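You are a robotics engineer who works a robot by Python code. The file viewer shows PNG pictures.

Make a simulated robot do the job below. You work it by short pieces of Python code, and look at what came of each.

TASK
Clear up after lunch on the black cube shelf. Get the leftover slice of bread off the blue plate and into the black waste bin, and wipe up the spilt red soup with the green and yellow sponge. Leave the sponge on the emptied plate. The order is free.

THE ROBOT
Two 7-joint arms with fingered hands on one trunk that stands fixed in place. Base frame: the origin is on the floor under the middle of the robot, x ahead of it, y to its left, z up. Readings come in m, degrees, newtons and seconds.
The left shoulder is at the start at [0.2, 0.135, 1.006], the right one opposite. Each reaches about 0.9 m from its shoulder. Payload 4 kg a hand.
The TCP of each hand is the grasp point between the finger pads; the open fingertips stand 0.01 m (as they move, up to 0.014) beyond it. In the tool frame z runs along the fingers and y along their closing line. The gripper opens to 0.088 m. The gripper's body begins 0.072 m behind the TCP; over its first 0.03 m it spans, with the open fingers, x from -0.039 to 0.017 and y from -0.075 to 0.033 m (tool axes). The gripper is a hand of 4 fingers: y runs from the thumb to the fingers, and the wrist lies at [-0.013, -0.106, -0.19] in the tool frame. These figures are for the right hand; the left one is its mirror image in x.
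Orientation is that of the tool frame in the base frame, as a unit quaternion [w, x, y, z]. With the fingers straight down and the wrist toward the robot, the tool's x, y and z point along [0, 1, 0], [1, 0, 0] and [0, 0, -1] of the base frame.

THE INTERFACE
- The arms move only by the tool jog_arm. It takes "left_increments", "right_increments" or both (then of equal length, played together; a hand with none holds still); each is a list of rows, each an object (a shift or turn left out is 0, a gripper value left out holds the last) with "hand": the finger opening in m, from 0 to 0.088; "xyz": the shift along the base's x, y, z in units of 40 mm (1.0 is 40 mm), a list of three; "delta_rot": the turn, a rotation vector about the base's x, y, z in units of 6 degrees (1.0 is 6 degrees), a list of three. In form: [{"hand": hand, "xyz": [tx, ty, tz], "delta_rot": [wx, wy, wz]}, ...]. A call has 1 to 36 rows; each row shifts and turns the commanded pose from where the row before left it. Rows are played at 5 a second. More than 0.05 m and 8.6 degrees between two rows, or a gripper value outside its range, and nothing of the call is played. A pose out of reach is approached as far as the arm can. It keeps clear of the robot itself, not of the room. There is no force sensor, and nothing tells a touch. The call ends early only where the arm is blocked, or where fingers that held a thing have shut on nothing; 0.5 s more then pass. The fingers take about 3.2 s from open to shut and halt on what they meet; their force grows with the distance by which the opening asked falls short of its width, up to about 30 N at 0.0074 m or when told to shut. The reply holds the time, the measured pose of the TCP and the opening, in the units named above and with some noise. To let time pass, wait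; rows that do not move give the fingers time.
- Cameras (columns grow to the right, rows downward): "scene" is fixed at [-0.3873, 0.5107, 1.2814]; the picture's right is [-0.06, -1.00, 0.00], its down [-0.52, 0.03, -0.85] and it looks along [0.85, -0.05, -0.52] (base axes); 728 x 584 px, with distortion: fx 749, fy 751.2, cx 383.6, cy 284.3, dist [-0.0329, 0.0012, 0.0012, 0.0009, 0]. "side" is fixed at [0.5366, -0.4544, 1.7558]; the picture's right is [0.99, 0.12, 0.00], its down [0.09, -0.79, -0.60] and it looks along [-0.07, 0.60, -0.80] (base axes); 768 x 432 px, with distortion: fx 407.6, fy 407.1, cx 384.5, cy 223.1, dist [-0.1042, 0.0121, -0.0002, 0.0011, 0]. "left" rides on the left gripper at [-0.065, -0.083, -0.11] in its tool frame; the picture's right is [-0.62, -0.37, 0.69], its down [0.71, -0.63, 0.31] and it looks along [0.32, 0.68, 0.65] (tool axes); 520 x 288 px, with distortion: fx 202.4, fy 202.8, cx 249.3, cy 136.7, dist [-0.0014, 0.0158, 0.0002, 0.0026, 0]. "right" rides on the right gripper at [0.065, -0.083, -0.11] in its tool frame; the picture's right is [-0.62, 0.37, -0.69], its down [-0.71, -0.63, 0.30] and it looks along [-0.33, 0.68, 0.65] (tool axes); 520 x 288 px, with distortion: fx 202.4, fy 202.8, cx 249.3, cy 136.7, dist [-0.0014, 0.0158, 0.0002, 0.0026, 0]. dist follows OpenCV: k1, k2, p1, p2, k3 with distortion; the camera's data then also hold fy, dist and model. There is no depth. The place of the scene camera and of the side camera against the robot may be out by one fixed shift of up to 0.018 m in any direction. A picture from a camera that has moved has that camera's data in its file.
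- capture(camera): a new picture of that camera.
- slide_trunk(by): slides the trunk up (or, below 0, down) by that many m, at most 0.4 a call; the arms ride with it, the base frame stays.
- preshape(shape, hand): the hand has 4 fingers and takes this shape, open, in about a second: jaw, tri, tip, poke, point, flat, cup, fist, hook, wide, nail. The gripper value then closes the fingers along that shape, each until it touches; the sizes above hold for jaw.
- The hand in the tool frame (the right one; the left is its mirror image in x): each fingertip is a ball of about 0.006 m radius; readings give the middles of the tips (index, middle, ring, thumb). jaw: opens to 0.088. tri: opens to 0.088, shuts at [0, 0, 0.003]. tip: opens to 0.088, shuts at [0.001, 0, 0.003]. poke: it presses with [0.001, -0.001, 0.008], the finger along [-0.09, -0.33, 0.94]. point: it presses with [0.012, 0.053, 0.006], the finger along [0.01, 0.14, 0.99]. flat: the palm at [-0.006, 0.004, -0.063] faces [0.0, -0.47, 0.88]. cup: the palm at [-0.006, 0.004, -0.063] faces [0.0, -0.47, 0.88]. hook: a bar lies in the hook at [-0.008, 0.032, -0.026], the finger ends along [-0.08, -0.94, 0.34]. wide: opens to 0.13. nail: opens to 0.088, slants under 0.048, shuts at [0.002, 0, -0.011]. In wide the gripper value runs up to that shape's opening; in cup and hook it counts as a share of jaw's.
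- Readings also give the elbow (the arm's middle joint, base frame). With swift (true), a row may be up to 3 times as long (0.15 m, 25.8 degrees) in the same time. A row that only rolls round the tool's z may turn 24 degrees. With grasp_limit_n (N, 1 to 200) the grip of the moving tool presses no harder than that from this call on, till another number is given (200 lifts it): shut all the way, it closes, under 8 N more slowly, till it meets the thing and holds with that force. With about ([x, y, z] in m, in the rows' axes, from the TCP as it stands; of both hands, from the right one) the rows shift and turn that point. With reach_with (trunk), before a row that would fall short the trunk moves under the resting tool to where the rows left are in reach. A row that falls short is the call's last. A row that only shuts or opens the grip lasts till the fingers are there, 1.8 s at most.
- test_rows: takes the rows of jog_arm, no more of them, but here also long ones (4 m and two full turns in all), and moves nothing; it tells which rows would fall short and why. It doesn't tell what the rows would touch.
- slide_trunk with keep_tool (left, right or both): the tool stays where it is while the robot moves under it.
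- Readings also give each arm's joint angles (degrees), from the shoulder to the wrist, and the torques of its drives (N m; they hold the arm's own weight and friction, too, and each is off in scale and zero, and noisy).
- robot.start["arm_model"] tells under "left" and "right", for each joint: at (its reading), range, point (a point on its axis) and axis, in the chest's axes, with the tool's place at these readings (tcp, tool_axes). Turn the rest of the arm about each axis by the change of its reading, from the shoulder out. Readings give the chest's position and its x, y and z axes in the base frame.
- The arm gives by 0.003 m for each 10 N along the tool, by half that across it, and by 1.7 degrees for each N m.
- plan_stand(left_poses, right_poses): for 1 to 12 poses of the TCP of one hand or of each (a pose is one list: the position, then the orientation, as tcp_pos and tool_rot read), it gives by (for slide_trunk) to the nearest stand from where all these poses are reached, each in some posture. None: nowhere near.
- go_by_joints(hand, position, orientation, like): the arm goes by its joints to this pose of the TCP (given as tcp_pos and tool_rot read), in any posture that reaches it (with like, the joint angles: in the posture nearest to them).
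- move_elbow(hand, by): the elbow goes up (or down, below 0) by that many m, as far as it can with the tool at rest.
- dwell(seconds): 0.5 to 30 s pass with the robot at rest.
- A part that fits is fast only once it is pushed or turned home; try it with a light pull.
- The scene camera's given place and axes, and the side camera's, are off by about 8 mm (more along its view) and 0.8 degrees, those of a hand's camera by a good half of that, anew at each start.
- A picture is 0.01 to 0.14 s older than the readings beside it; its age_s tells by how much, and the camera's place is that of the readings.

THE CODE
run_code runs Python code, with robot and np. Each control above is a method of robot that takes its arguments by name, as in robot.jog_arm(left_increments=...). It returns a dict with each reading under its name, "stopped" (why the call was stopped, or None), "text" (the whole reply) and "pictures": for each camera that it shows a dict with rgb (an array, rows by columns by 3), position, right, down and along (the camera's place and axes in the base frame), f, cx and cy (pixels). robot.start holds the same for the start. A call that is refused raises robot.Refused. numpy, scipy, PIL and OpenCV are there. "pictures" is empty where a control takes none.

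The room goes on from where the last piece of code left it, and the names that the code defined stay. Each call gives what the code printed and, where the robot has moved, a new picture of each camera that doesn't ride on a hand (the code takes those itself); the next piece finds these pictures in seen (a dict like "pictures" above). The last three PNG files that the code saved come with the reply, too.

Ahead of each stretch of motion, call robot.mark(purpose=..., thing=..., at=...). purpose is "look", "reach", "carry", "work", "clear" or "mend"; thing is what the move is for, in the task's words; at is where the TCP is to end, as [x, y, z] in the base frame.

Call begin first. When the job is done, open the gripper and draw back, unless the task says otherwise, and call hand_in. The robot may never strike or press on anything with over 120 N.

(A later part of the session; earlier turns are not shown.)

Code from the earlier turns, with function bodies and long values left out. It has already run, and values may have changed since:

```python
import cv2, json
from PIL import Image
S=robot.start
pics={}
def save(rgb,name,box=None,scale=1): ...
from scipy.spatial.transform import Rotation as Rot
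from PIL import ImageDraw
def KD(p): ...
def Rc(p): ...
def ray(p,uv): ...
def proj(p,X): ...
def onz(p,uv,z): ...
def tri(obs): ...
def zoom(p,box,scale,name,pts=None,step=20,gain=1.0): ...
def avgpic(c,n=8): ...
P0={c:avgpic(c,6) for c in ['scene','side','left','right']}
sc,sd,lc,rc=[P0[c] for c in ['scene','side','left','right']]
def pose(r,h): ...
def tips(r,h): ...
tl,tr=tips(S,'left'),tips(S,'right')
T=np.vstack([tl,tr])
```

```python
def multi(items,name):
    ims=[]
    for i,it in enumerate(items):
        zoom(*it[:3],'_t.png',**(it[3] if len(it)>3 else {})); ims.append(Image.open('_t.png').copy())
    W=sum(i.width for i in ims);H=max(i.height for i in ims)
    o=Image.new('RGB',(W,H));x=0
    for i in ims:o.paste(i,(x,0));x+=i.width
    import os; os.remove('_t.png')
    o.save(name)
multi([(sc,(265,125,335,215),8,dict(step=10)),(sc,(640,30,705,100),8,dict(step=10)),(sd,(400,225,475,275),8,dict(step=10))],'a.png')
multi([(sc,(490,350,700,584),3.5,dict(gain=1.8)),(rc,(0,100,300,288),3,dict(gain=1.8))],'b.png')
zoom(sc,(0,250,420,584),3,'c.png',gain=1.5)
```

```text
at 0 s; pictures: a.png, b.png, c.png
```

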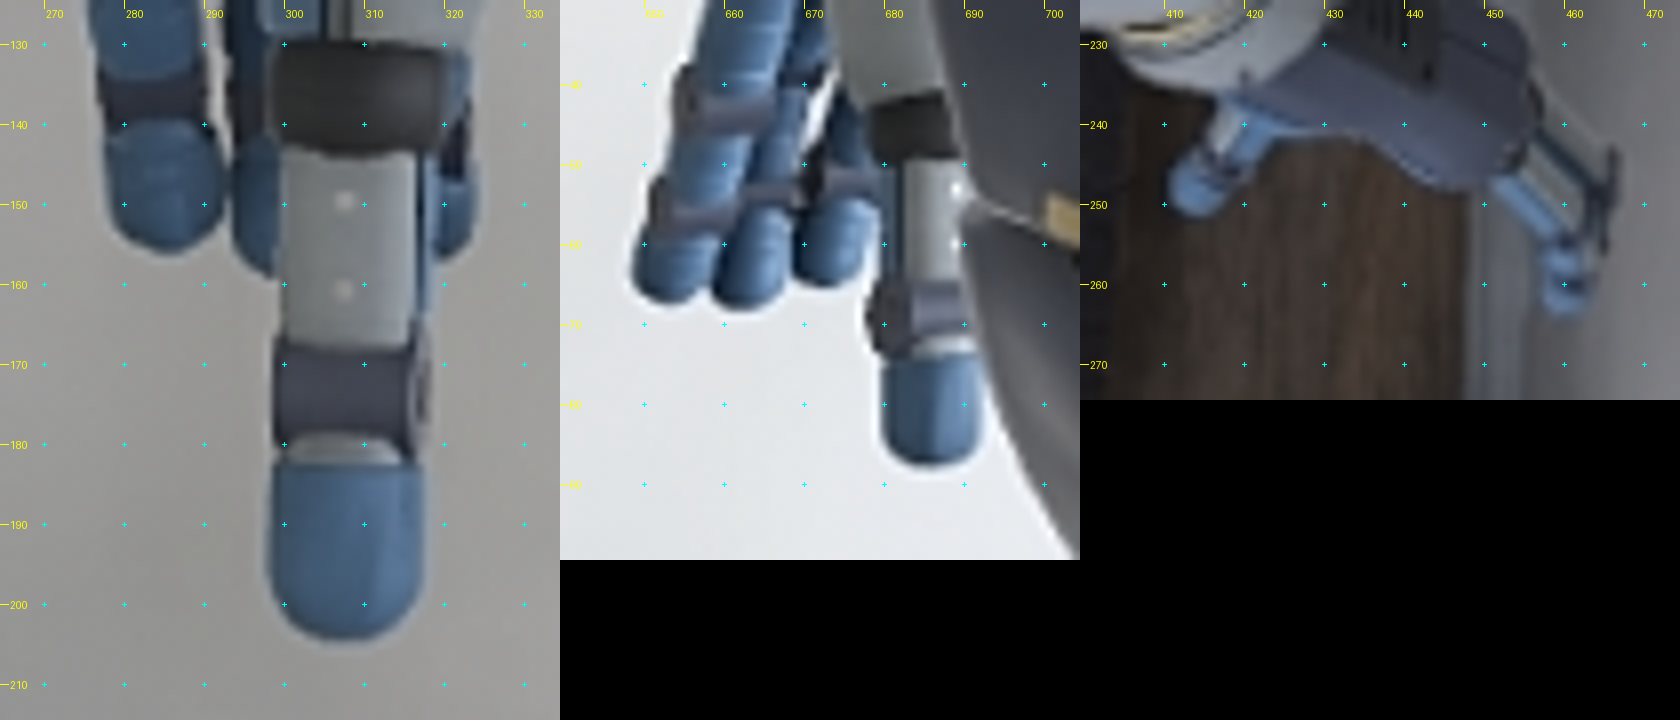

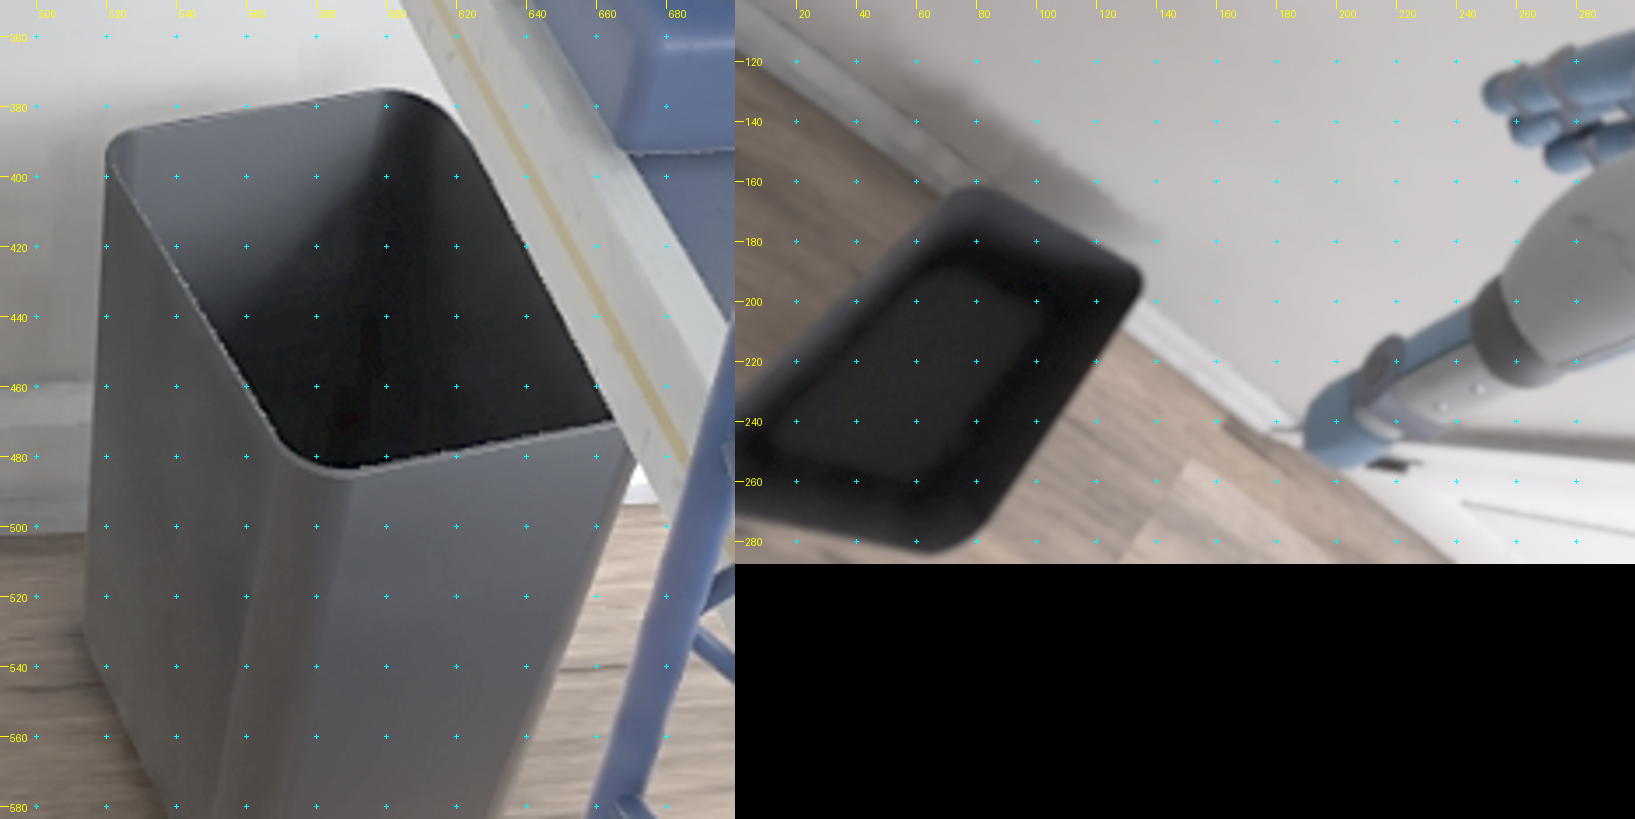

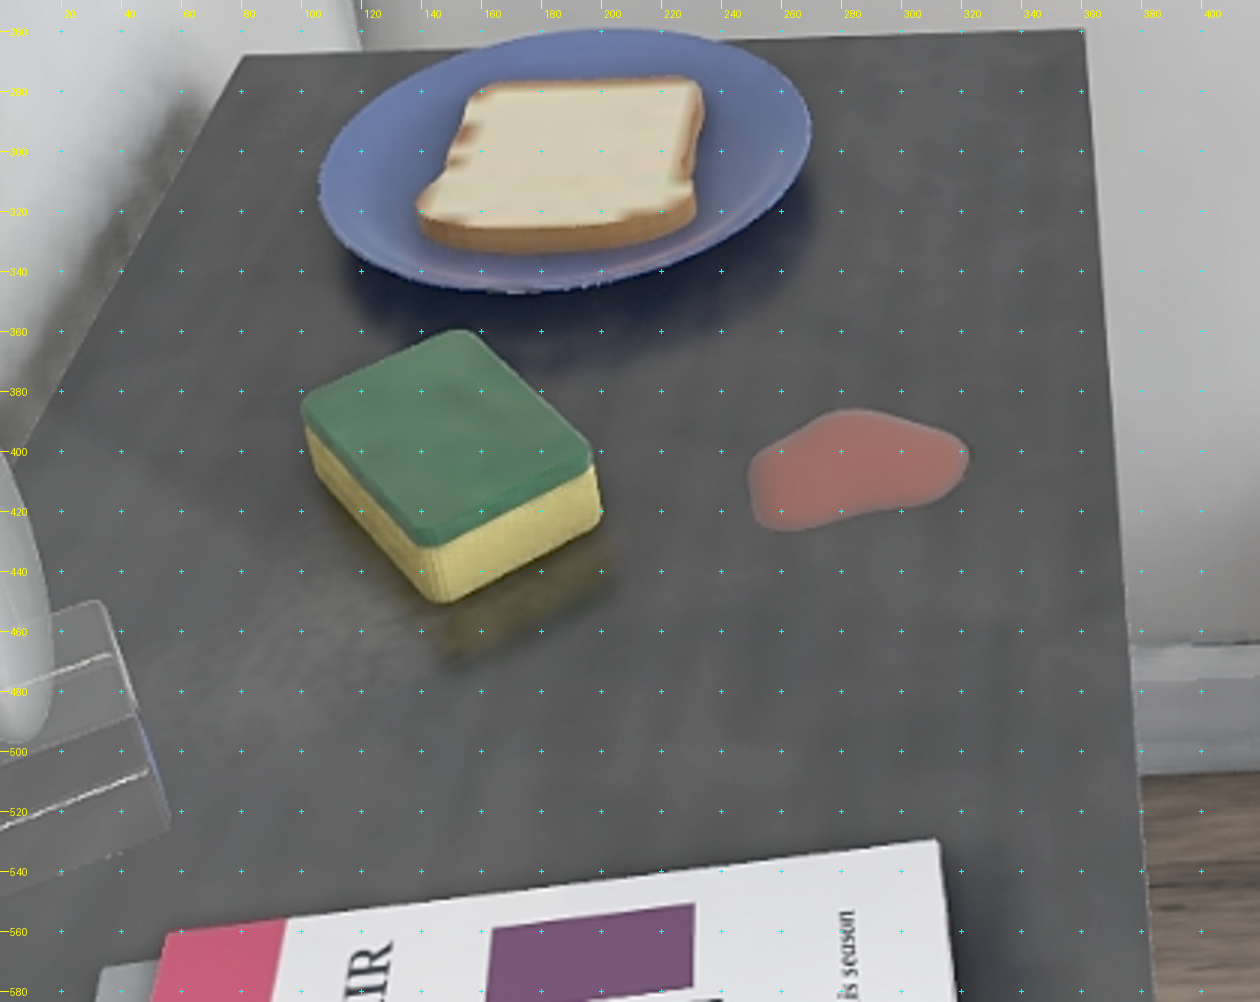

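```python
from scipy.optimize import least_squares
from scipy.ndimage import map_coordinates, gaussian_filter
def refine(p,pts,closed=False,n=4,w=2.5):
    """snap points on a polyline to the strongest colour edge across it"""
    rgb=gaussian_filter(p['rgb'].astype(float),(0.6,0.6,0))
    pts=np.array(pts,float); out=[]
    segs=list(zip(pts[:-1],pts[1:]))+([(pts[-1],pts[0])] if closed else [])
    for a,b in segs:
        t=(b-a)/np.linalg.norm(b-a); nn=np.array([-t[1],t[0]])
        for s in (np.arange(n)+.5)/n:
            c=a+(b-a)*s; k=np.arange(-w,w+.01,.1)
            prof=0
            for e in (-.7,0,.7):
                q=c+e*t+k[:,None]*nn
                prof=prof+np.stack([map_coordinates(rgb[...,j],[q[:,1],q[:,0]],order=3,mode='nearest') if False else map_coordinates(rgb[...,j],[q[:,1],q[:,0]],order=1,mode='nearest') for j in range(3)],1)
            g=gaussian_filter(np.linalg.norm(np.gradient(prof,axis=0),axis=1),4)
            out.append(c+k[np.argmax(g)]*nn)
    return np.array(out)
def redmask_contour(p,box,thr=None):
    rgb=p['rgb'].astype(float)[box[1]:box[3],box[0]:box[2]]
    f=cv2.resize(rgb[...,0],None,fx=4,fy=4,interpolation=cv2.INTER_CUBIC)
    red=cv2.resize(rgb[...,0]-rgb[...,1],None,fx=4,fy=4,interpolation=cv2.INTER_CUBIC)
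    hi=np.median(f[red>0.7*red.max()]);lo=np.median(f[red<0.25*red.max()])
    m=(f>(hi+lo)/2).astype(np.uint8)
    cs,_=cv2.findContours(m,cv2.RETR_EXTERNAL,cv2.CHAIN_APPROX_NONE)
    c=max(cs,key=cv2.contourArea)[:,0].astype(float)
    c=(c+.5)/4-.5+np.array(box[:2])
    return c[::max(1,len(c)//30)]
OB=[]  # (view, feature, pts)
V={'sc':('scene',sc,None),'sd':('side',sd,None),'l0':('left',lc,None),'r0':('right',rc,None)}
def add(v,f,pts,**k):
    OB.append((v,f,refine(V[v][1],pts,**k)))
add('sc','front',[(362,275),(384,570)],n=10)
add('sc','far',[(270,262),(355,259)],n=5);add('sc','far',[(85,268),(140,266)],n=3)
add('sc','wall',[(77,274),(55,313)],n=5)
add('sd','wall',[(335,99),(412,104.3)],n=6);add('sd','far',[(417,108),(411,170)],n=6)
add('l0','far',[(288,92),(252,133)],n=6);add('l0','front',[(295,92),(322,116)],n=5)
add('sc','plate',[(106,312),(110,297),(120,286),(140,273),(160,265),(180,260.5),(203,258.7),(225,260.5),(245,266),(260,275),(269,287),(268,302),(260,314),(240,329),(220,338),(200,344),(172,346.5),(140,343),(120,335),(109,324)],closed=True,n=1)
add('sd','plate',[(353.5,126),(356,119.5),(362,114),(370,110.5),(381,108.8),(392,110.5),(400,114.5),(406,120),(408.7,127),(407,134),(400,140.5),(391,144.5),(381,145.5),(370,143.5),(362,139.5),(356,133.5)],closed=True,n=1,w=1.5)
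add('l0','plate',[(227,169),(232,160),(240,149),(249,141.5),(259,139),(270,142),(279,151),(284,163),(285.5,176),(283,191),(279,202),(273,211)],n=1)
OB.append(('sc','soup',redmask_contour(sc,(235,375,335,440))))
OB.append(('l0','soup',redmask_contour(lc,(322,190,378,250))))
add('sc','spongetop',[(105,379),(145,361)],n=4);add('sc','spongetop',[(160,363),(194,395)],n=4)
add('sd','spongetop',[(317,117.5),(333,110.5)],n=3,w=1.5);add('sd','spongetop',[(338,111.5),(344,117.5)],n=2,w=1.5)
add('l0','spongetop',[(264,252),(261,266)],n=2);add('l0','spongetop',[(265,275),(280,286)],n=2)
add('sc','spongebot',[(152,449),(196,426)],n=4);add('sc','spongebot',[(106,408),(141,447)],n=4)
add('sd','spongebot',[(326,134),(344,126)],n=3,w=1.5)
add('sc','spongemid',[(148,430),(194,406)],n=4);add('sc','spongemid',[(103,393),(136,428)],n=4)
add('sd','spongemid',[(325,128),(343,121)],n=3,w=1.5)
add('sc','bin',[(530,386),(594,375.5)],n=4);add('sc','bin',[(592,484),(660,471)],n=4);add('sc','bin',[(526,404),(565,468)],n=4)
add('sd','bin',[(384,314.5),(436,312)],n=4);add('sd','bin',[(375.5,323),(378,360)],n=4);add('sd','bin',[(386,367.5),(442,365)],n=4);add('sd','bin',[(445.5,320),(451.5,354)],n=4)
add('l0','bin',[(383,45),(406,14)],n=4);add('l0','bin',[(422,6),(500,4.5)],n=4);add('l0','bin',[(395,57),(445,67)],n=4);add('l0','bin',[(470,57),(506,19)],n=4)
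add('r0','bin',[(3,232),(66,169)],n=4);add('r0','bin',[(90,164),(130,185.5)],n=4);add('r0','bin',[(131,205),(84,273)],n=4);add('r0','bin',[(3,271),(56,282.5)],n=4)
TIPOB=[('sc',tl[2],(285.4,149)),('sc',tl[1],(300.3,152)),('sc',tl[0],(317,150)),('sc',tl[3],(307.6,196)),
('sc',tr[0],(653.2,62.8)),('sc',tr[1],(662.7,63.7)),('sc',tr[2],(672.8,61)),('sc',tr[3],(685.8,82.3)),
('sd',tl[3],(293.8,94)),('sd',tl[0],(326.7,97.4)),('sd',tr[3],(413.7,248.5)),('sd',tr[2],(460.2,261.2)),
('l0',tl[0],(242.8,130.3)),('l0',tl[1],(234.3,141.8)),('l0',tl[2],(222.3,151)),('l0',tl[3],(298,248)),
('r0',tr[0],(255.5,130.5)),('r0',tr[1],(264,142)),('r0',tr[2],(275.5,151)),('r0',tr[3],(203.5,242))]
PTS={'bread1':[('sc',(231,277)),('sd',(394.5,136)),('l0',(254,151))],'bread2':[('sc',(158,278)),('sd',(397,119))]}
par0=dict(common=[0,0,0],scene=[0]*6,side=[0]*6,left=[0]*6,right=[0]*6,
 shelf=[0.5,0.49,0.0,0.39,0.76],plate=[0.39,0.69,0.78,0.095],sponge=[0.22,0.70,0.6,0.09,0.06,0.03,0.023],
 bin=[0.57,0.1,0.1,0.24,0.18,0.36],soup=[0.22,0.57,0.04]+[0]*12,bread1=[.44,.65,.78],bread2=[.44,.74,.78])
def pack(d): return np.concatenate([np.array(d[k],float) for k in d])
def unpack(x,d):
    o={};i=0
    for k in d: o[k]=x[i:i+len(d[k])];i+=len(d[k])
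    return o
def corr(p,cam,par):
    c=par[cam]; R=Rc(p)
    q=dict(p); q['position']=np.array(p['position'])+R.T@c[:3]+(par['common'] if cam in('scene','side') else 0)
    R2=Rot.from_rotvec(c[3:]).as_matrix()@R
    q['right'],q['down'],q['along']=R2
    return q
def onzs(p,uv,z):
    K,D=KD(p)
    n=cv2.undistortPoints(np.array(uv,float).reshape(-1,1,2),K,D)[:,0]
    d=np.c_[n,np.ones(len(n))]@Rc(p); o=p['position']
    return o+d*((z-o[2])/d[:,2])[:,None]
def rrect(X,cx,cy,th,L,W,r):
    c,s=np.cos(th),np.sin(th); u=(X[:,0]-cx)*c+(X[:,1]-cy)*s; v=-(X[:,0]-cx)*s+(X[:,1]-cy)*c
    a=np.abs(u)-L/2+r;b=np.abs(v)-W/2+r
    return np.hypot(np.maximum(a,0),np.maximum(b,0))+np.minimum(np.maximum(a,b),0)-r
def blob(X,s):
    d=X[:,:2]-s[:2];a=np.arctan2(d[:,1],d[:,0]);n=(len(s)-3)//2
    return np.hypot(*d.T)-s[2]-sum(s[3+2*k]*np.cos((k+2)*a)+s[4+2*k]*np.sin((k+2)*a) for k in range(n))
def feat(f,P):
    sh=P['shelf'];zs=sh[4];c,s=np.cos(sh[2]),np.sin(sh[2])
    if f=='front':return zs,lambda X:-(X[:,0]-sh[0])*s+(X[:,1]-sh[1])*c
    if f=='wall':return zs,lambda X:-(X[:,0]-sh[0])*s+(X[:,1]-sh[1])*c-sh[3]
    if f=='far':return zs,lambda X:(X[:,0]-sh[0])*c+(X[:,1]-sh[1])*s
    if f=='plate':q=P['plate'];return q[2],lambda X:np.hypot(X[:,0]-q[0],X[:,1]-q[1])-q[3]
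    if f.startswith('sponge'):
        q=P['sponge'];return zs+{'spongetop':q[5],'spongebot':0,'spongemid':q[6]}[f],lambda X:rrect(X,*q[:5],0.005)
    if f=='bin':q=P['bin'];return q[5],lambda X:rrect(X,*q[:5],0.02)
    if f=='soup':return zs+0.0005,lambda X:blob(X,P['soup'])
def resid(x,verbose=False):
    P=unpack(x,par0); C={v:corr(V[v][1],V[v][0],P) for v in V}
    r=[P['common']/0.008]
    for c in['scene','side']: r+=[P[c][:3]/[.005,.005,.008],P[c][3:]/np.radians(.5)]
    for c in['left','right']: r+=[P[c][:3]/[.003,.003,.004],P[c][3:]/np.radians(.3)]
    for v,f,uv in OB:
        z,fn=feat(f,P)
        n=len(uv); d=fn(onzs(C[v],np.vstack([uv,uv+[.3,0],uv+[0,.3]]),z))
        g=np.hypot(d[n:2*n]-d[:n],d[2*n:]-d[:n])/.3
        e=d[:n]/g; r.append(e/0.7)
        if verbose:print(v,f,'mean %.2f rms %.2f'%(e.mean(),np.sqrt((e**2).mean())))
    for v,X,uv in TIPOB:
        e=proj(C[v],X)[0]-uv; sig=np.hypot(.6,0.0012*C[v]['f']/np.linalg.norm(X-C[v]['position']));r.append(e/sig)
        if verbose:print(v,'tip',e.round(1))
    for k in PTS:
        for v,uv in PTS[k]:
            e=proj(C[v],P[k])[0]-uv;r.append(e/1.5)
            if verbose:print(v,k,e.round(1))
    e=proj(C['sd'],[P['shelf'][0],P['shelf'][1],0])[0]-(402,281.7);r.append(e/1.0)
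    if verbose:print('floor corner',e)
    return np.concatenate(r)
def fit(verbose=True,x0=None):
    s=least_squares(resid,pack(par0) if x0 is None else x0,loss='soft_l1',f_scale=1.5,x_scale=0.01,max_nfev=60)
    P=unpack(s.x,par0);sg=unpack(np.sqrt(np.diag(np.linalg.pinv(s.jac.T@s.jac))),par0)
    if verbose: resid(s.x,True)
    for k in P: print(k,P[k].round(4)[:8],'+-',sg[k].round(4)[:8])
    return P
np.set_printoptions(suppress=True,linewidth=180)
PAR=fit()
```

```text
sc front mean -0.02 rms 0.14
sc far mean 0.15 rms 0.20
sc far mean -0.22 rms 0.26
sc wall mean 0.02 rms 0.25
sd wall mean -0.04 rms 0.05
sd far mean 0.16 rms 0.19
l0 far mean -0.21 rms 0.22
l0 front mean -0.00 rms 0.45
sc plate mean -0.11 rms 0.27
sd plate mean 0.16 rms 0.26
l0 plate mean 0.43 rms 0.66
sc soup mean 0.21 rms 0.33
l0 soup mean -0.26 rms 0.33
sc spongetop mean -0.13 rms 0.14
sc spongetop mean 0.03 rms 0.06
sd spongetop mean 0.04 rms 0.08
sd spongetop mean -0.06 rms 0.07
l0 spongetop mean 0.42 rms 0.44
l0 spongetop mean 0.15 rms 0.15
sc spongebot mean -0.04 rms 0.10
sc spongebot mean -0.06 rms 0.06
sd spongebot mean 0.01 rms 0.05
sc spongemid mean 0.04 rms 0.05
sc spongemid mean 0.01 rms 0.08
sd spongemid mean -0.21 rms 0.22
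sc bin mean 0.04 rms 0.21
sc bin mean 0.17 rms 0.22
sc bin mean 0.07 rms 0.53
sd bin mean 0.44 rms 0.49
sd bin mean 0.39 rms 0.42
sd bin mean 0.15 rms 0.23
sd bin mean 0.39 rms 0.55
l0 bin mean -0.56 rms 0.56
l0 bin mean -0.21 rms 0.22
l0 bin mean -0.42 rms 0.46
l0 bin mean -0.56 rms 0.60
r0 bin mean -0.16 rms 1.20
r0 bin mean 0.04 rms 0.13
r0 bin mean 0.08 rms 0.18
r0 bin mean 0.01 rms 0.10
sc tip [0.7 0.5]
sc tip [1.7 0.2]
sc tip [-1.6  1. ]
sc tip [ 0.2 -0.4]
sc tip [0.5 0.4]
sc tip [ 0.  -0.5]
sc tip [-0.  -0.2]
sc tip [-0.2 -0.1]
sd tip [ 0.2 -0.2]
sd tip [-0.2 -0.5]
sd tip [ 0.6 -0.4]
sd tip [-0.5 -0.2]
l0 tip [-0.8  1.9]
l0 tip [ 0.  -0.4]
l0 tip [0.5 0.4]
l0 tip [-0.3 -1.4]
r0 tip [-0.2  0.8]
r0 tip [ 0.8 -0.8]
r0 tip [ 0.7 -0.2]
r0 tip [-0.8 -0.2]
sc bread1 [-0.1 -0.2]
sd bread1 [-0.   0.3]
l0 bread1 [0.2 0.1]
sc bread2 [0. 0.]
sd bread2 [ 0. -0.]
floor corner [-0.44773725  0.813309  ]
common [-0.0025  0.0031 -0.0137] +- [0.0047 0.0048 0.0065]
scene [ 0.0059  0.0102  0.0014 -0.0071 -0.0021 -0.0006] +- [0.0048 0.006  0.0052 0.0019 0.0024 0.0017]
side [ 0.0029 -0.0079  0.0047  0.0125 -0.0055 -0.002 ] +- [0.0044 0.0055 0.006  0.0026 0.0034 0.0021]
left [-0.0046 -0.      0.0014 -0.0011 -0.0058 -0.0007] +- [0.0008 0.0009 0.0013 0.003  0.0026 0.002 ]
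right [ 0.0027 -0.0015 -0.0011 -0.0007 -0.0009  0.    ] +- [0.0009 0.001  0.0018 0.0039 0.0034 0.0033]
shelf [ 0.5203  0.4819 -0.0028  0.3876  0.7442] +- [0.0019 0.0009 0.0027 0.0021 0.0016]
plate [0.4    0.699  0.7637 0.0999] +- [0.0016 0.0015 0.0017 0.0005]
sponge [0.2083 0.7097 0.678  0.0922 0.0635 0.0317 0.0235] +- [0.0014 0.0014 0.0095 0.0018 0.0009 0.0013 0.0006]
bin [0.5828 0.0726 0.1715 0.2555 0.1917 0.361 ] +- [0.0021 0.0014 0.0069 0.0012 0.0011 0.0029]
soup [ 0.215   0.5736  0.0318 -0.0044 -0.0023  0.0021  0.0024  0.0002] +- [0.0011 0.0008 0.0002 0.0002 0.0002 0.0002 0.0002 0.0002]
bread1 [0.4519 0.6536 0.7626] +- [0.0046 0.0024 0.0037]
bread2 [0.4521 0.7473 0.7641] +- [0.0054 0.003  0.0039]
at 0 s; pictures: none, as the robot has not moved
```

```python
C={v:corr(V[v][1],V[v][0],PAR) for v in V}
def ortho(p,z,xr,yr,res=0.0003,name=None,step=0.02,pts=None,gain=1):
    xs=np.arange(xr[0],xr[1],res);ys=np.arange(yr[1],yr[0],-res)
    X,Y=np.meshgrid(xs,ys);W=np.c_[X.ravel(),Y.ravel(),np.full(X.size,z)]
    K,D=KD(p);Q=(W-p['position'])@Rc(p).T;x=Q[:,0]/Q[:,2];y=Q[:,1]/Q[:,2];r2=x*x+y*y
    k=1+D[0]*r2+D[1]*r2*r2
    xd=x*k+2*D[2]*x*y+D[3]*(r2+2*x*x);yd=y*k+D[2]*(r2+2*y*y)+2*D[3]*x*y
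    u=(xd*K[0,0]+K[0,2]).reshape(X.shape).astype(np.float32);v=(yd*K[1,1]+K[1,2]).reshape(X.shape).astype(np.float32)
    o=cv2.remap(p['rgb'],u,v,cv2.INTER_CUBIC)
    if gain!=1:o=(255*(o/255.)**(1/gain)).astype(np.uint8)
    im=Image.fromarray(o);d=ImageDraw.Draw(im)
    for a in np.arange(np.ceil(xr[0]/step)*step,xr[1],step):
        d.text(((a-xr[0])/res,0),'%.2f'%a,fill=(255,255,0))
        for b in np.arange(np.ceil(yr[0]/step)*step,yr[1],step):
            px,py=(a-xr[0])/res,(yr[1]-b)/res;d.line([px-2,py,px+2,py],fill=(0,255,255));d.line([px,py-2,px,py+2],fill=(0,255,255))
    for b in np.arange(np.ceil(yr[0]/step)*step,yr[1],step): d.text((0,(yr[1]-b)/res),'%.2f'%b,fill=(255,255,0))
    if pts is not None:
        for q in pts:
            px,py=(q[0]-xr[0])/res,(yr[1]-q[1])/res;d.ellipse([px-3,py-3,px+3,py+3],outline=(255,0,255))
    if name: im.save(name)
    return im
def hcat(ims,name):
    o=Image.new('RGB',(sum(i.width for i in ims),max(i.height for i in ims)));x=0
    for i in ims:o.paste(i,(x,0));x+=i.width
    o.save(name)
hcat([ortho(C[v],0.763,(0.29,0.51),(0.59,0.81),0.0004) for v in['sc','sd','l0']],'a.png')
hcat([ortho(C[v],0.7442,(-0.1,0.55),(0.42,1.0),0.0008,step=.05,gain=1.5) for v in['sc','sd']],'b.png')
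# wall/floor
print(onzs(C['sc'],[(385,507.5),(510,502),(680,493)],0))
print(onzs(C['sd'],[(447.5,240),(446,330),(444,400)],0))
# robot base plate and trunk platform
print(tri([(C['sd'],(348,298)),(C['l0'],(463,152))]))
print(tri([(C['sd'],(326,220)),(C['sc'],(600,296))]))
print(tri([(C['sd'],(317,214)),(C['sc'],(619,273))]))
print(onzs(C['sd'],[(293,383),(158,358)],0.72))
zoom(sc,(125,265,245,345),11,'c.png',step=10)
```

```text
[[ 0.74298562  0.4331101   0.        ]
 [ 0.74124673  0.15816878  0.        ]
 [ 0.74154031 -0.22648529  0.        ]]
[[ 0.73430894  0.75334415  0.        ]
 [ 0.73945481  0.2648455   0.        ]
 [ 0.74101697 -0.0402209   0.        ]]
(array([0.30216716, 0.28924811, 0.17479328]), [0.0021, 0.0021])
(array([0.296529  , 0.22317715, 0.81469777]), [0.0009, 0.0009])
(array([0.27831983, 0.21333718, 0.85406221]), [0.0, 0.0])
[[ 0.28665399 -0.20862617  0.72      ]
 [-0.08036557 -0.19754165  0.72      ]]
at 0 s; pictures: a.png, b.png, c.png
```

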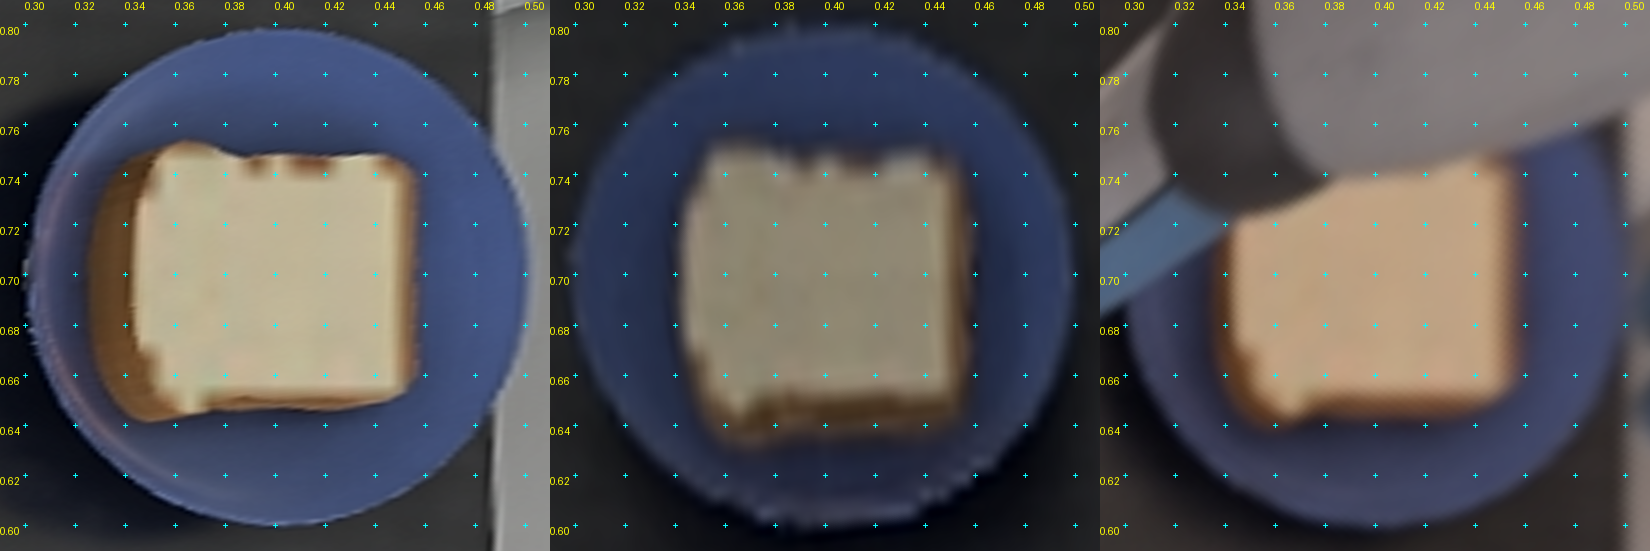

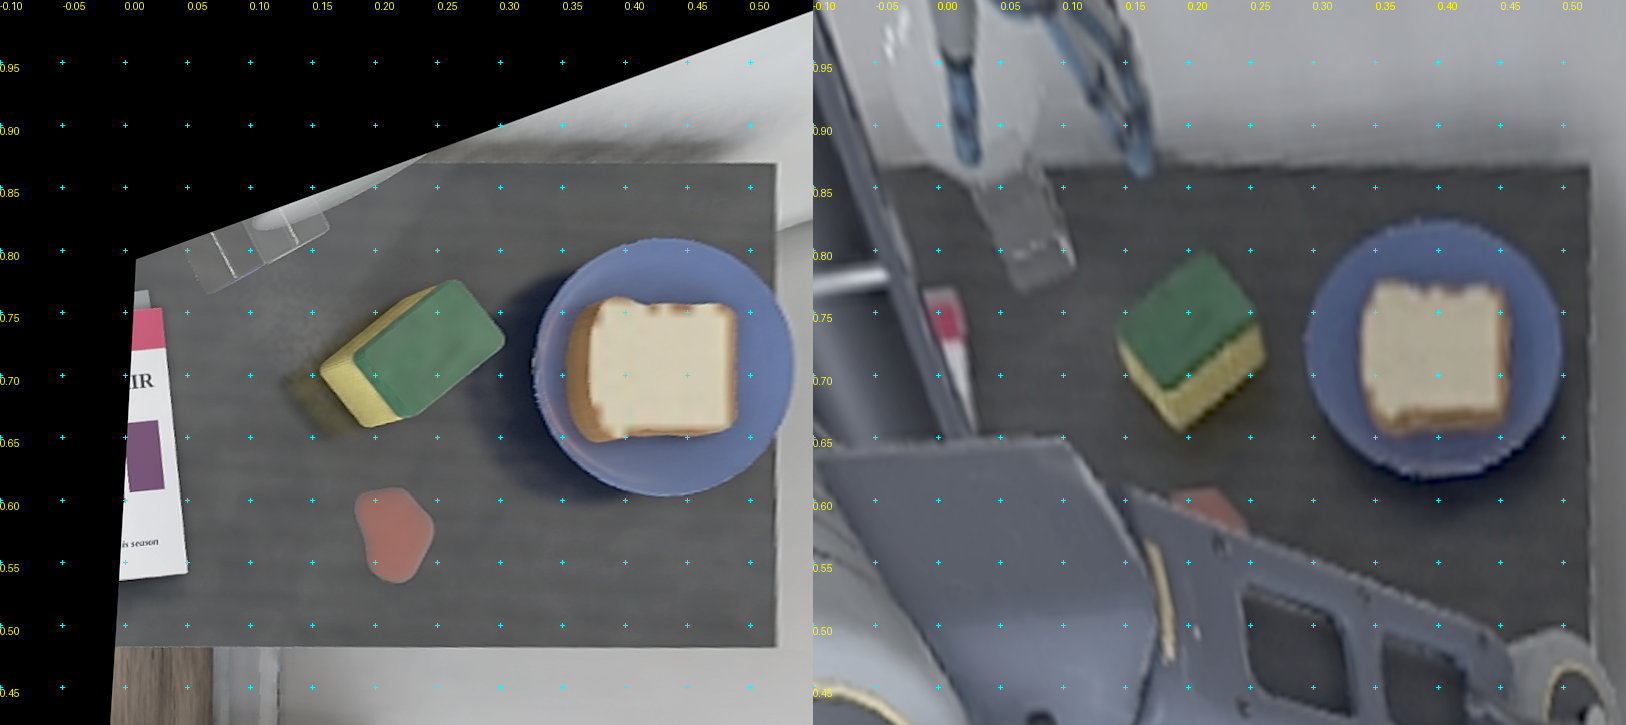

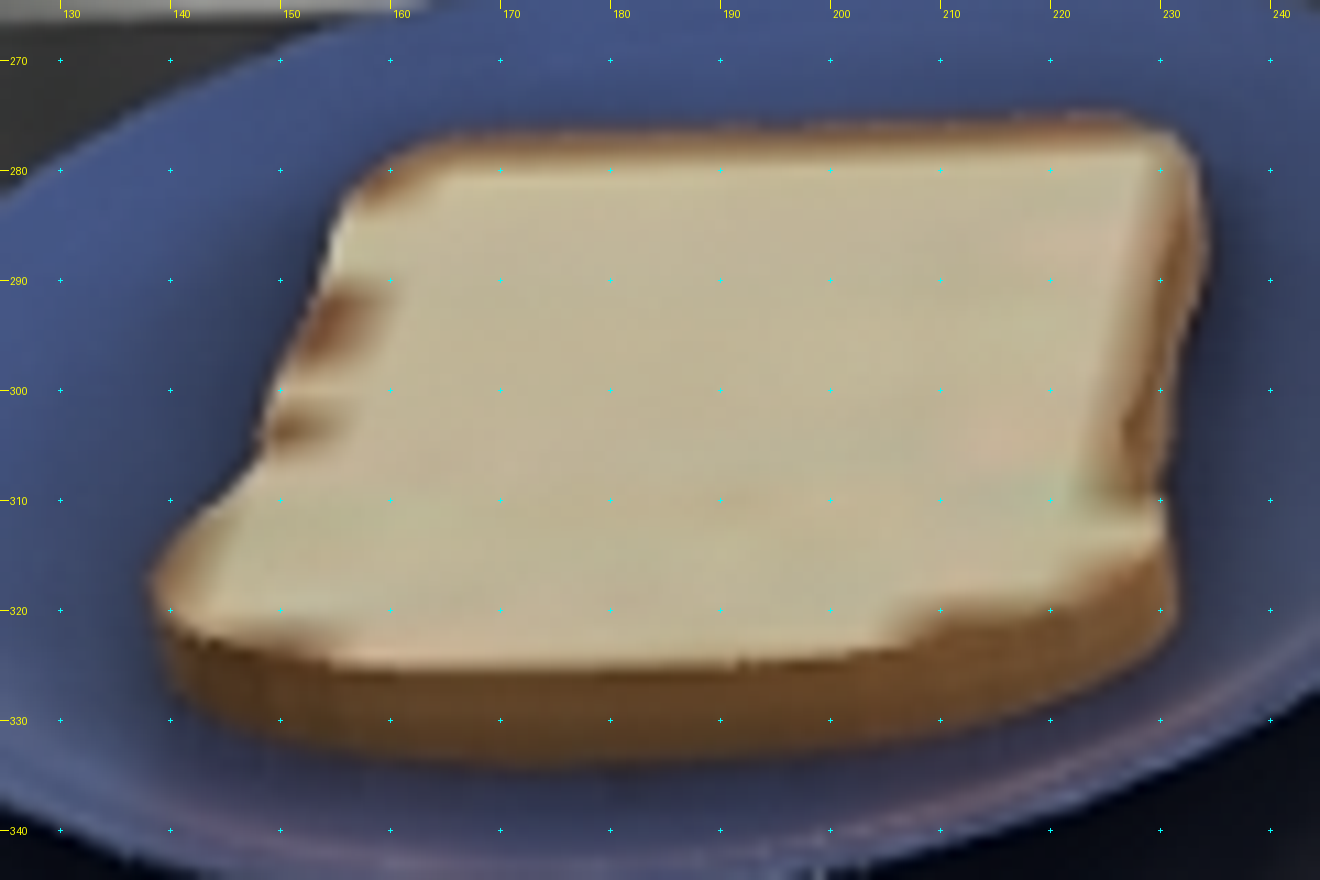

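```python
def Rdown(yaw,tilt=0,roll=0):
    a=np.radians(yaw); y=np.array([np.cos(a),np.sin(a),0]);z=np.array([0,0,-1.]);R=np.c_[np.cross(y,z),y,z]
    return R@Rot.from_euler('xy',[tilt,roll],degrees=True).as_matrix()
def quat(R):
    q=Rot.from_matrix(R).as_quat();return [float(q[3]),float(q[0]),float(q[1]),float(q[2])]
def P7(p,R): return [float(v) for v in p]+quat(R)
for nm,ps in dict(bread=[P7((.405,.699,.757),Rdown(90))],sponge=[P7((.208,.71,.76),Rdown(129))],
                  bin10=[P7((.58,.073,.38),Rdown(10))],bin45=[P7((.58,.073,.40),Rdown(45))],binm30=[P7((.58,.073,.40),Rdown(-30))],
                  all=[P7((.405,.699,.757),Rdown(90)),P7((.208,.71,.76),Rdown(129)),P7((.58,.073,.38),Rdown(10))]).items():
    r=robot.plan_stand(left_poses=ps);print(nm,r['text'])
AM=S['arm_model']
def fk(h,q,chest=np.array([0.2006,0.0008,1.0064])):
    m=AM[h];R=np.eye(3);t=np.zeros(3);pts=[]
    for i in range(7):
        p=np.array(m['point'][i]);a=np.array(m['axis'][i]);a/=np.linalg.norm(a)
        pts.append(R@p+t+chest)
        Ri=Rot.from_rotvec(a*np.radians(q[i]-m['at'][i])).as_matrix()
        t=R@(p-Ri@p)+t;R=R@Ri
    return R@np.array(m['tcp'])+t+chest,R@np.array(m['tool_axes']).T,np.array(pts)
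def rows_from(poses,p0,R0,hands=None):
    rows=[];pp,Rp=np.array(p0,float),R0
    for i,(p,R) in enumerate(poses):
        row={'xyz':((np.array(p)-pp)/0.04).tolist(),'delta_rot':(np.degrees(Rot.from_matrix(R@Rp.T).as_rotvec())/6).tolist()}
        if hands is not None and hands[i] is not None: row['hand']=float(hands[i])
        rows.append(row);pp,Rp=np.array(p,float),R
    return rows
pL,RL=pose(S,'left');pR,RR=pose(S,'right')
way=[((.405,.699,.82),Rdown(90)),((.405,.699,.757),Rdown(90)),((.405,.699,.85),Rdown(90)),((.52,.36,.85),Rdown(45)),((.57,.15,.62),Rdown(15)),((.58,.073,.5),Rdown(10)),((.58,.073,.38),Rdown(10))]
r=robot.test_rows(left_increments=rows_from(way,pL,RL));print(r)
```

```text
bread by: 0.0
sponge by: 0.0
bin10 by: 0.0
bin45 by: 0.0
binm30 by: 0.0
all by: 0.0
{'stopped': None, 'text': 'every row is in reach\nleft fingertips at the last pose, as now bent (base frame): [[0.628, 0.076, 0.379], [0.627, 0.09, 0.378], [0.625, 0.103, 0.381], [0.53, 0.063, 0.38]]', 'every row is in reach': '', 'left fingertips at the last pose, as now bent (base frame)': [[0.628, 0.076, 0.379], [0.627, 0.09, 0.378], [0.625, 0.103, 0.381], [0.53, 0.063, 0.38]], 'pictures': {}}
at 0 s; pictures: scene, side
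```

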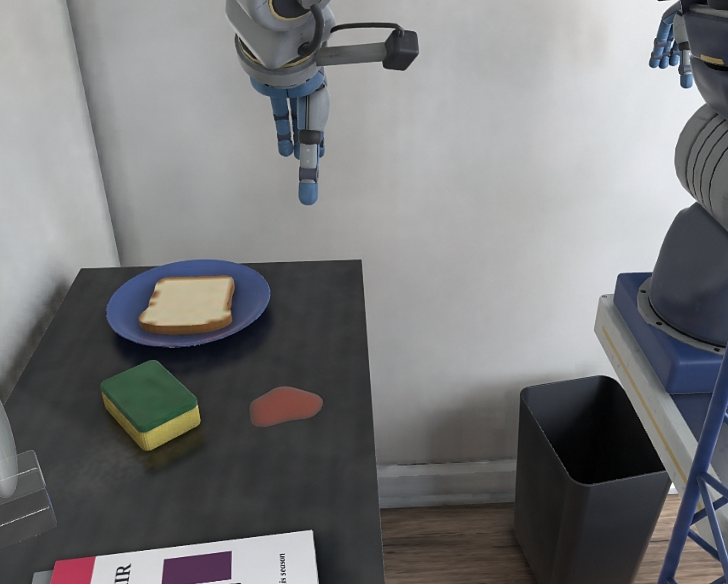

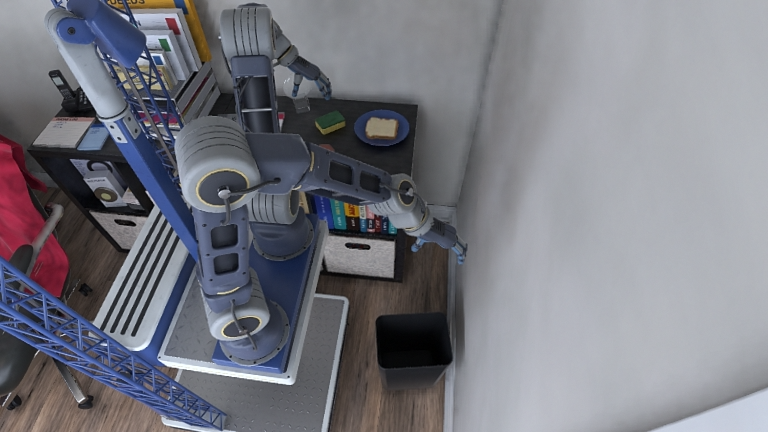

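```python
from scipy.interpolate import PchipInterpolator
from scipy.spatial.transform import Slerp
from scipy.ndimage import gaussian_filter1d
def path(way,v=0.04,w=7.0,blend=0.03,ramp=3,nmin=1):
    """way: list of (p,R) incl. the start; gives poses per row on a rounded path with eased speed"""
    ps=np.array([p for p,R in way],float);Rs=Rot.from_matrix([R for p,R in way])
    seg=[max(np.linalg.norm(ps[i+1]-ps[i]),np.degrees((Rs[i+1]*Rs[i].inv()).magnitude())/w*v,1e-5) for i in range(len(ps)-1)]
    s=np.r_[0,np.cumsum(seg)];L=s[-1];N=600;u=np.linspace(0,L,N)
    P=np.stack([np.interp(u,s,ps[:,k]) for k in range(3)],1)
    Q=Slerp(s,Rs)(np.clip(u,0,L)).as_quat()
    for i in range(1,N):
        if Q[i]@Q[i-1]<0:Q[i]*=-1
    X=np.c_[P,Q]
    if blend>0 and len(way)>2:
        Xe=np.vstack([2*X[0]-X[:0:-1],X,2*X[-1]-X[-2::-1]])
        X=gaussian_filter1d(Xe,blend/L*N,axis=0)[N-1:2*N-1]
    n=max(nmin,1)
    while True:
        k=np.arange(n);wt=np.minimum(1,np.minimum(k+1,n-k)/(ramp+0.0))
        if L*wt.max()/wt.sum()<=v:break
        n+=1
    uu=np.cumsum(wt)/wt.sum()*L
    Y=np.stack([np.interp(uu,u,X[:,k]) for k in range(7)],1)
    return [(y[:3],Rot.from_quat(y[3:]).as_matrix()) for y in Y]
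CMD={'left':(pL,RL),'right':(pR,RR)}
def show(r,h='left'):
    p,R=pose(r,h)
    print('t',r['t'],'stopped',r['stopped'],'| pos',p,'yaw %.1f'%np.degrees(np.arctan2(R[1,1],R[0,1])),'z',R[:,2].round(3),'w',r[h+'_width'])
    print(' q',r[h+'_joint angles'],'elbow',r[h+'_elbow'],'chest',r['chest position']);print(' tips',r[h+'_fingertips'],'tau',r[h+'_joint torques'])
def go(way,hand=None,h='left',jk={},**k):
    global last
    ps=path([CMD[h]]+way,**k)
    hs=None if hand is None else (hand(len(ps)) if callable(hand) else [hand]*len(ps))
    rows=rows_from(ps,*CMD[h],hs)
    last=robot.jog_arm(**{h+'_increments':rows},**jk)
    CMD[h]=ps[-1] if last['stopped'] is None else pose(last,h)
    print(len(rows),'rows');show(last,h);return last
robot.mark(purpose='reach',thing='leftover slice of bread',at=[0.405,0.699,0.758])
r=robot.preshape(shape='wide',hand='left');show(r);W130=r
r=go([((0.395,0.69,0.87),Rdown(86)),((0.405,0.699,0.81),Rdown(90))],hand=0.112)
print(r['text'])
R1=r
l1=avgpic('left',5);sc1=avgpic('scene',4);sd1=avgpic('side',4)
T1=tips(r,'left')
zoom(l1,(120,40,440,288),4,'a.png',pts=proj(corr(l1,'left',PAR),T1))
multi([(sc1,(90,170,290,360),5,dict(pts=proj(C['sc'],T1),step=10)),(sd1,(340,70,420,160),8,dict(pts=proj(C['sd'],T1),step=10))],'b.png')
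```

```text
t 0.9 stopped None | pos [0.2101 0.5329 1.0085] yaw -0.0 z [-0.001 -0.001 -1.   ] w 0.1281
 q [90.9, 16.3, -15.0, 107.3, 41.5, 73.9, -123.7] elbow [0.1879, 0.2722, 1.3416] chest [0.2006, 0.0007, 1.0064]
 tips [[-0.0044, 0.0695, -0.0118], [0.0096, 0.0682, -0.0088], [0.0235, 0.07, -0.0137], [0.0006, -0.07, -0.012]] tau [0.34, -11.2, -1.04, -6.09, 0.41, 0.32, -0.05]
16 rows
t 5.1 stopped None | pos [0.4053 0.6971 0.8094] yaw 90.0 z [ 0.  0. -1.] w 0.1114
 q [45.8, 48.5, -30.5, 100.2, 70.9, 5.3, -39.6] elbow [0.3893, 0.3572, 1.2206] chest [0.2009, 0.0009, 1.0063]
 tips [[-0.0041, 0.0615, -0.005], [0.0096, 0.062, -0.0044], [0.0237, 0.0632, -0.0078], [0.0002, -0.0611, -0.0056]] tau [0.71, -17.04, -3.53, -4.89, 0.0, -0.44, -0.15]
t: 5.1
left_tcp_pos: [0.4053, 0.6971, 0.8094]
left_tool_rot: [0.0, 0.0, 1.0, 0.0]
left_width: 0.1114
left_shape: wide
left_fingertips: [[-0.0041, 0.0615, -0.005], [0.0096, 0.062, -0.0044], [0.0237, 0.0632, -0.0078], [0.0002, -0.0611, -0.0056]]
left_joint angles: [45.8, 48.5, -30.5, 100.2, 70.9, 5.3, -39.6]
left_joint torques: [0.71, -17.04, -3.53, -4.89, 0.0, -0.44, -0.15]
left_elbow: [0.3893, 0.3572, 1.2206]
right_tcp_pos: [0.5994, 0.0522, 0.9795]
right_tool_rot: [0.0, 0.707, 0.707, -0.001]
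right_width: 0.0876
right_shape: jaw
right_fingertips: [[0.0051, 0.0484, 0.002], [-0.0091, 0.0504, 0.0026], [-0.0232, 0.0502, -0.0008], [0.0, -0.0505, 0.0008]]
right_joint angles: [-31.5, 6.9, -0.8, 125.7, -52.1, 22.8, 75.2]
right_joint torques: [0.07, -9.61, 0.3, -4.27, -0.25, -0.12, 0.06]
right_elbow: [0.2684, -0.0959, 1.3603]
left joints allow a turn about the tool's z of: [0.0, -120.0]
trunk travel left (down, up): [-0.461, 0.309]
chest position: [0.2009, 0.0009, 1.0063]
chest axes: [[1.0, 0.0, -0.0012], [0.0, 1.0, -0.0005], [0.0012, 0.0005, 1.0]]
at 5 s; pictures: scene, side, a.png, b.png
```

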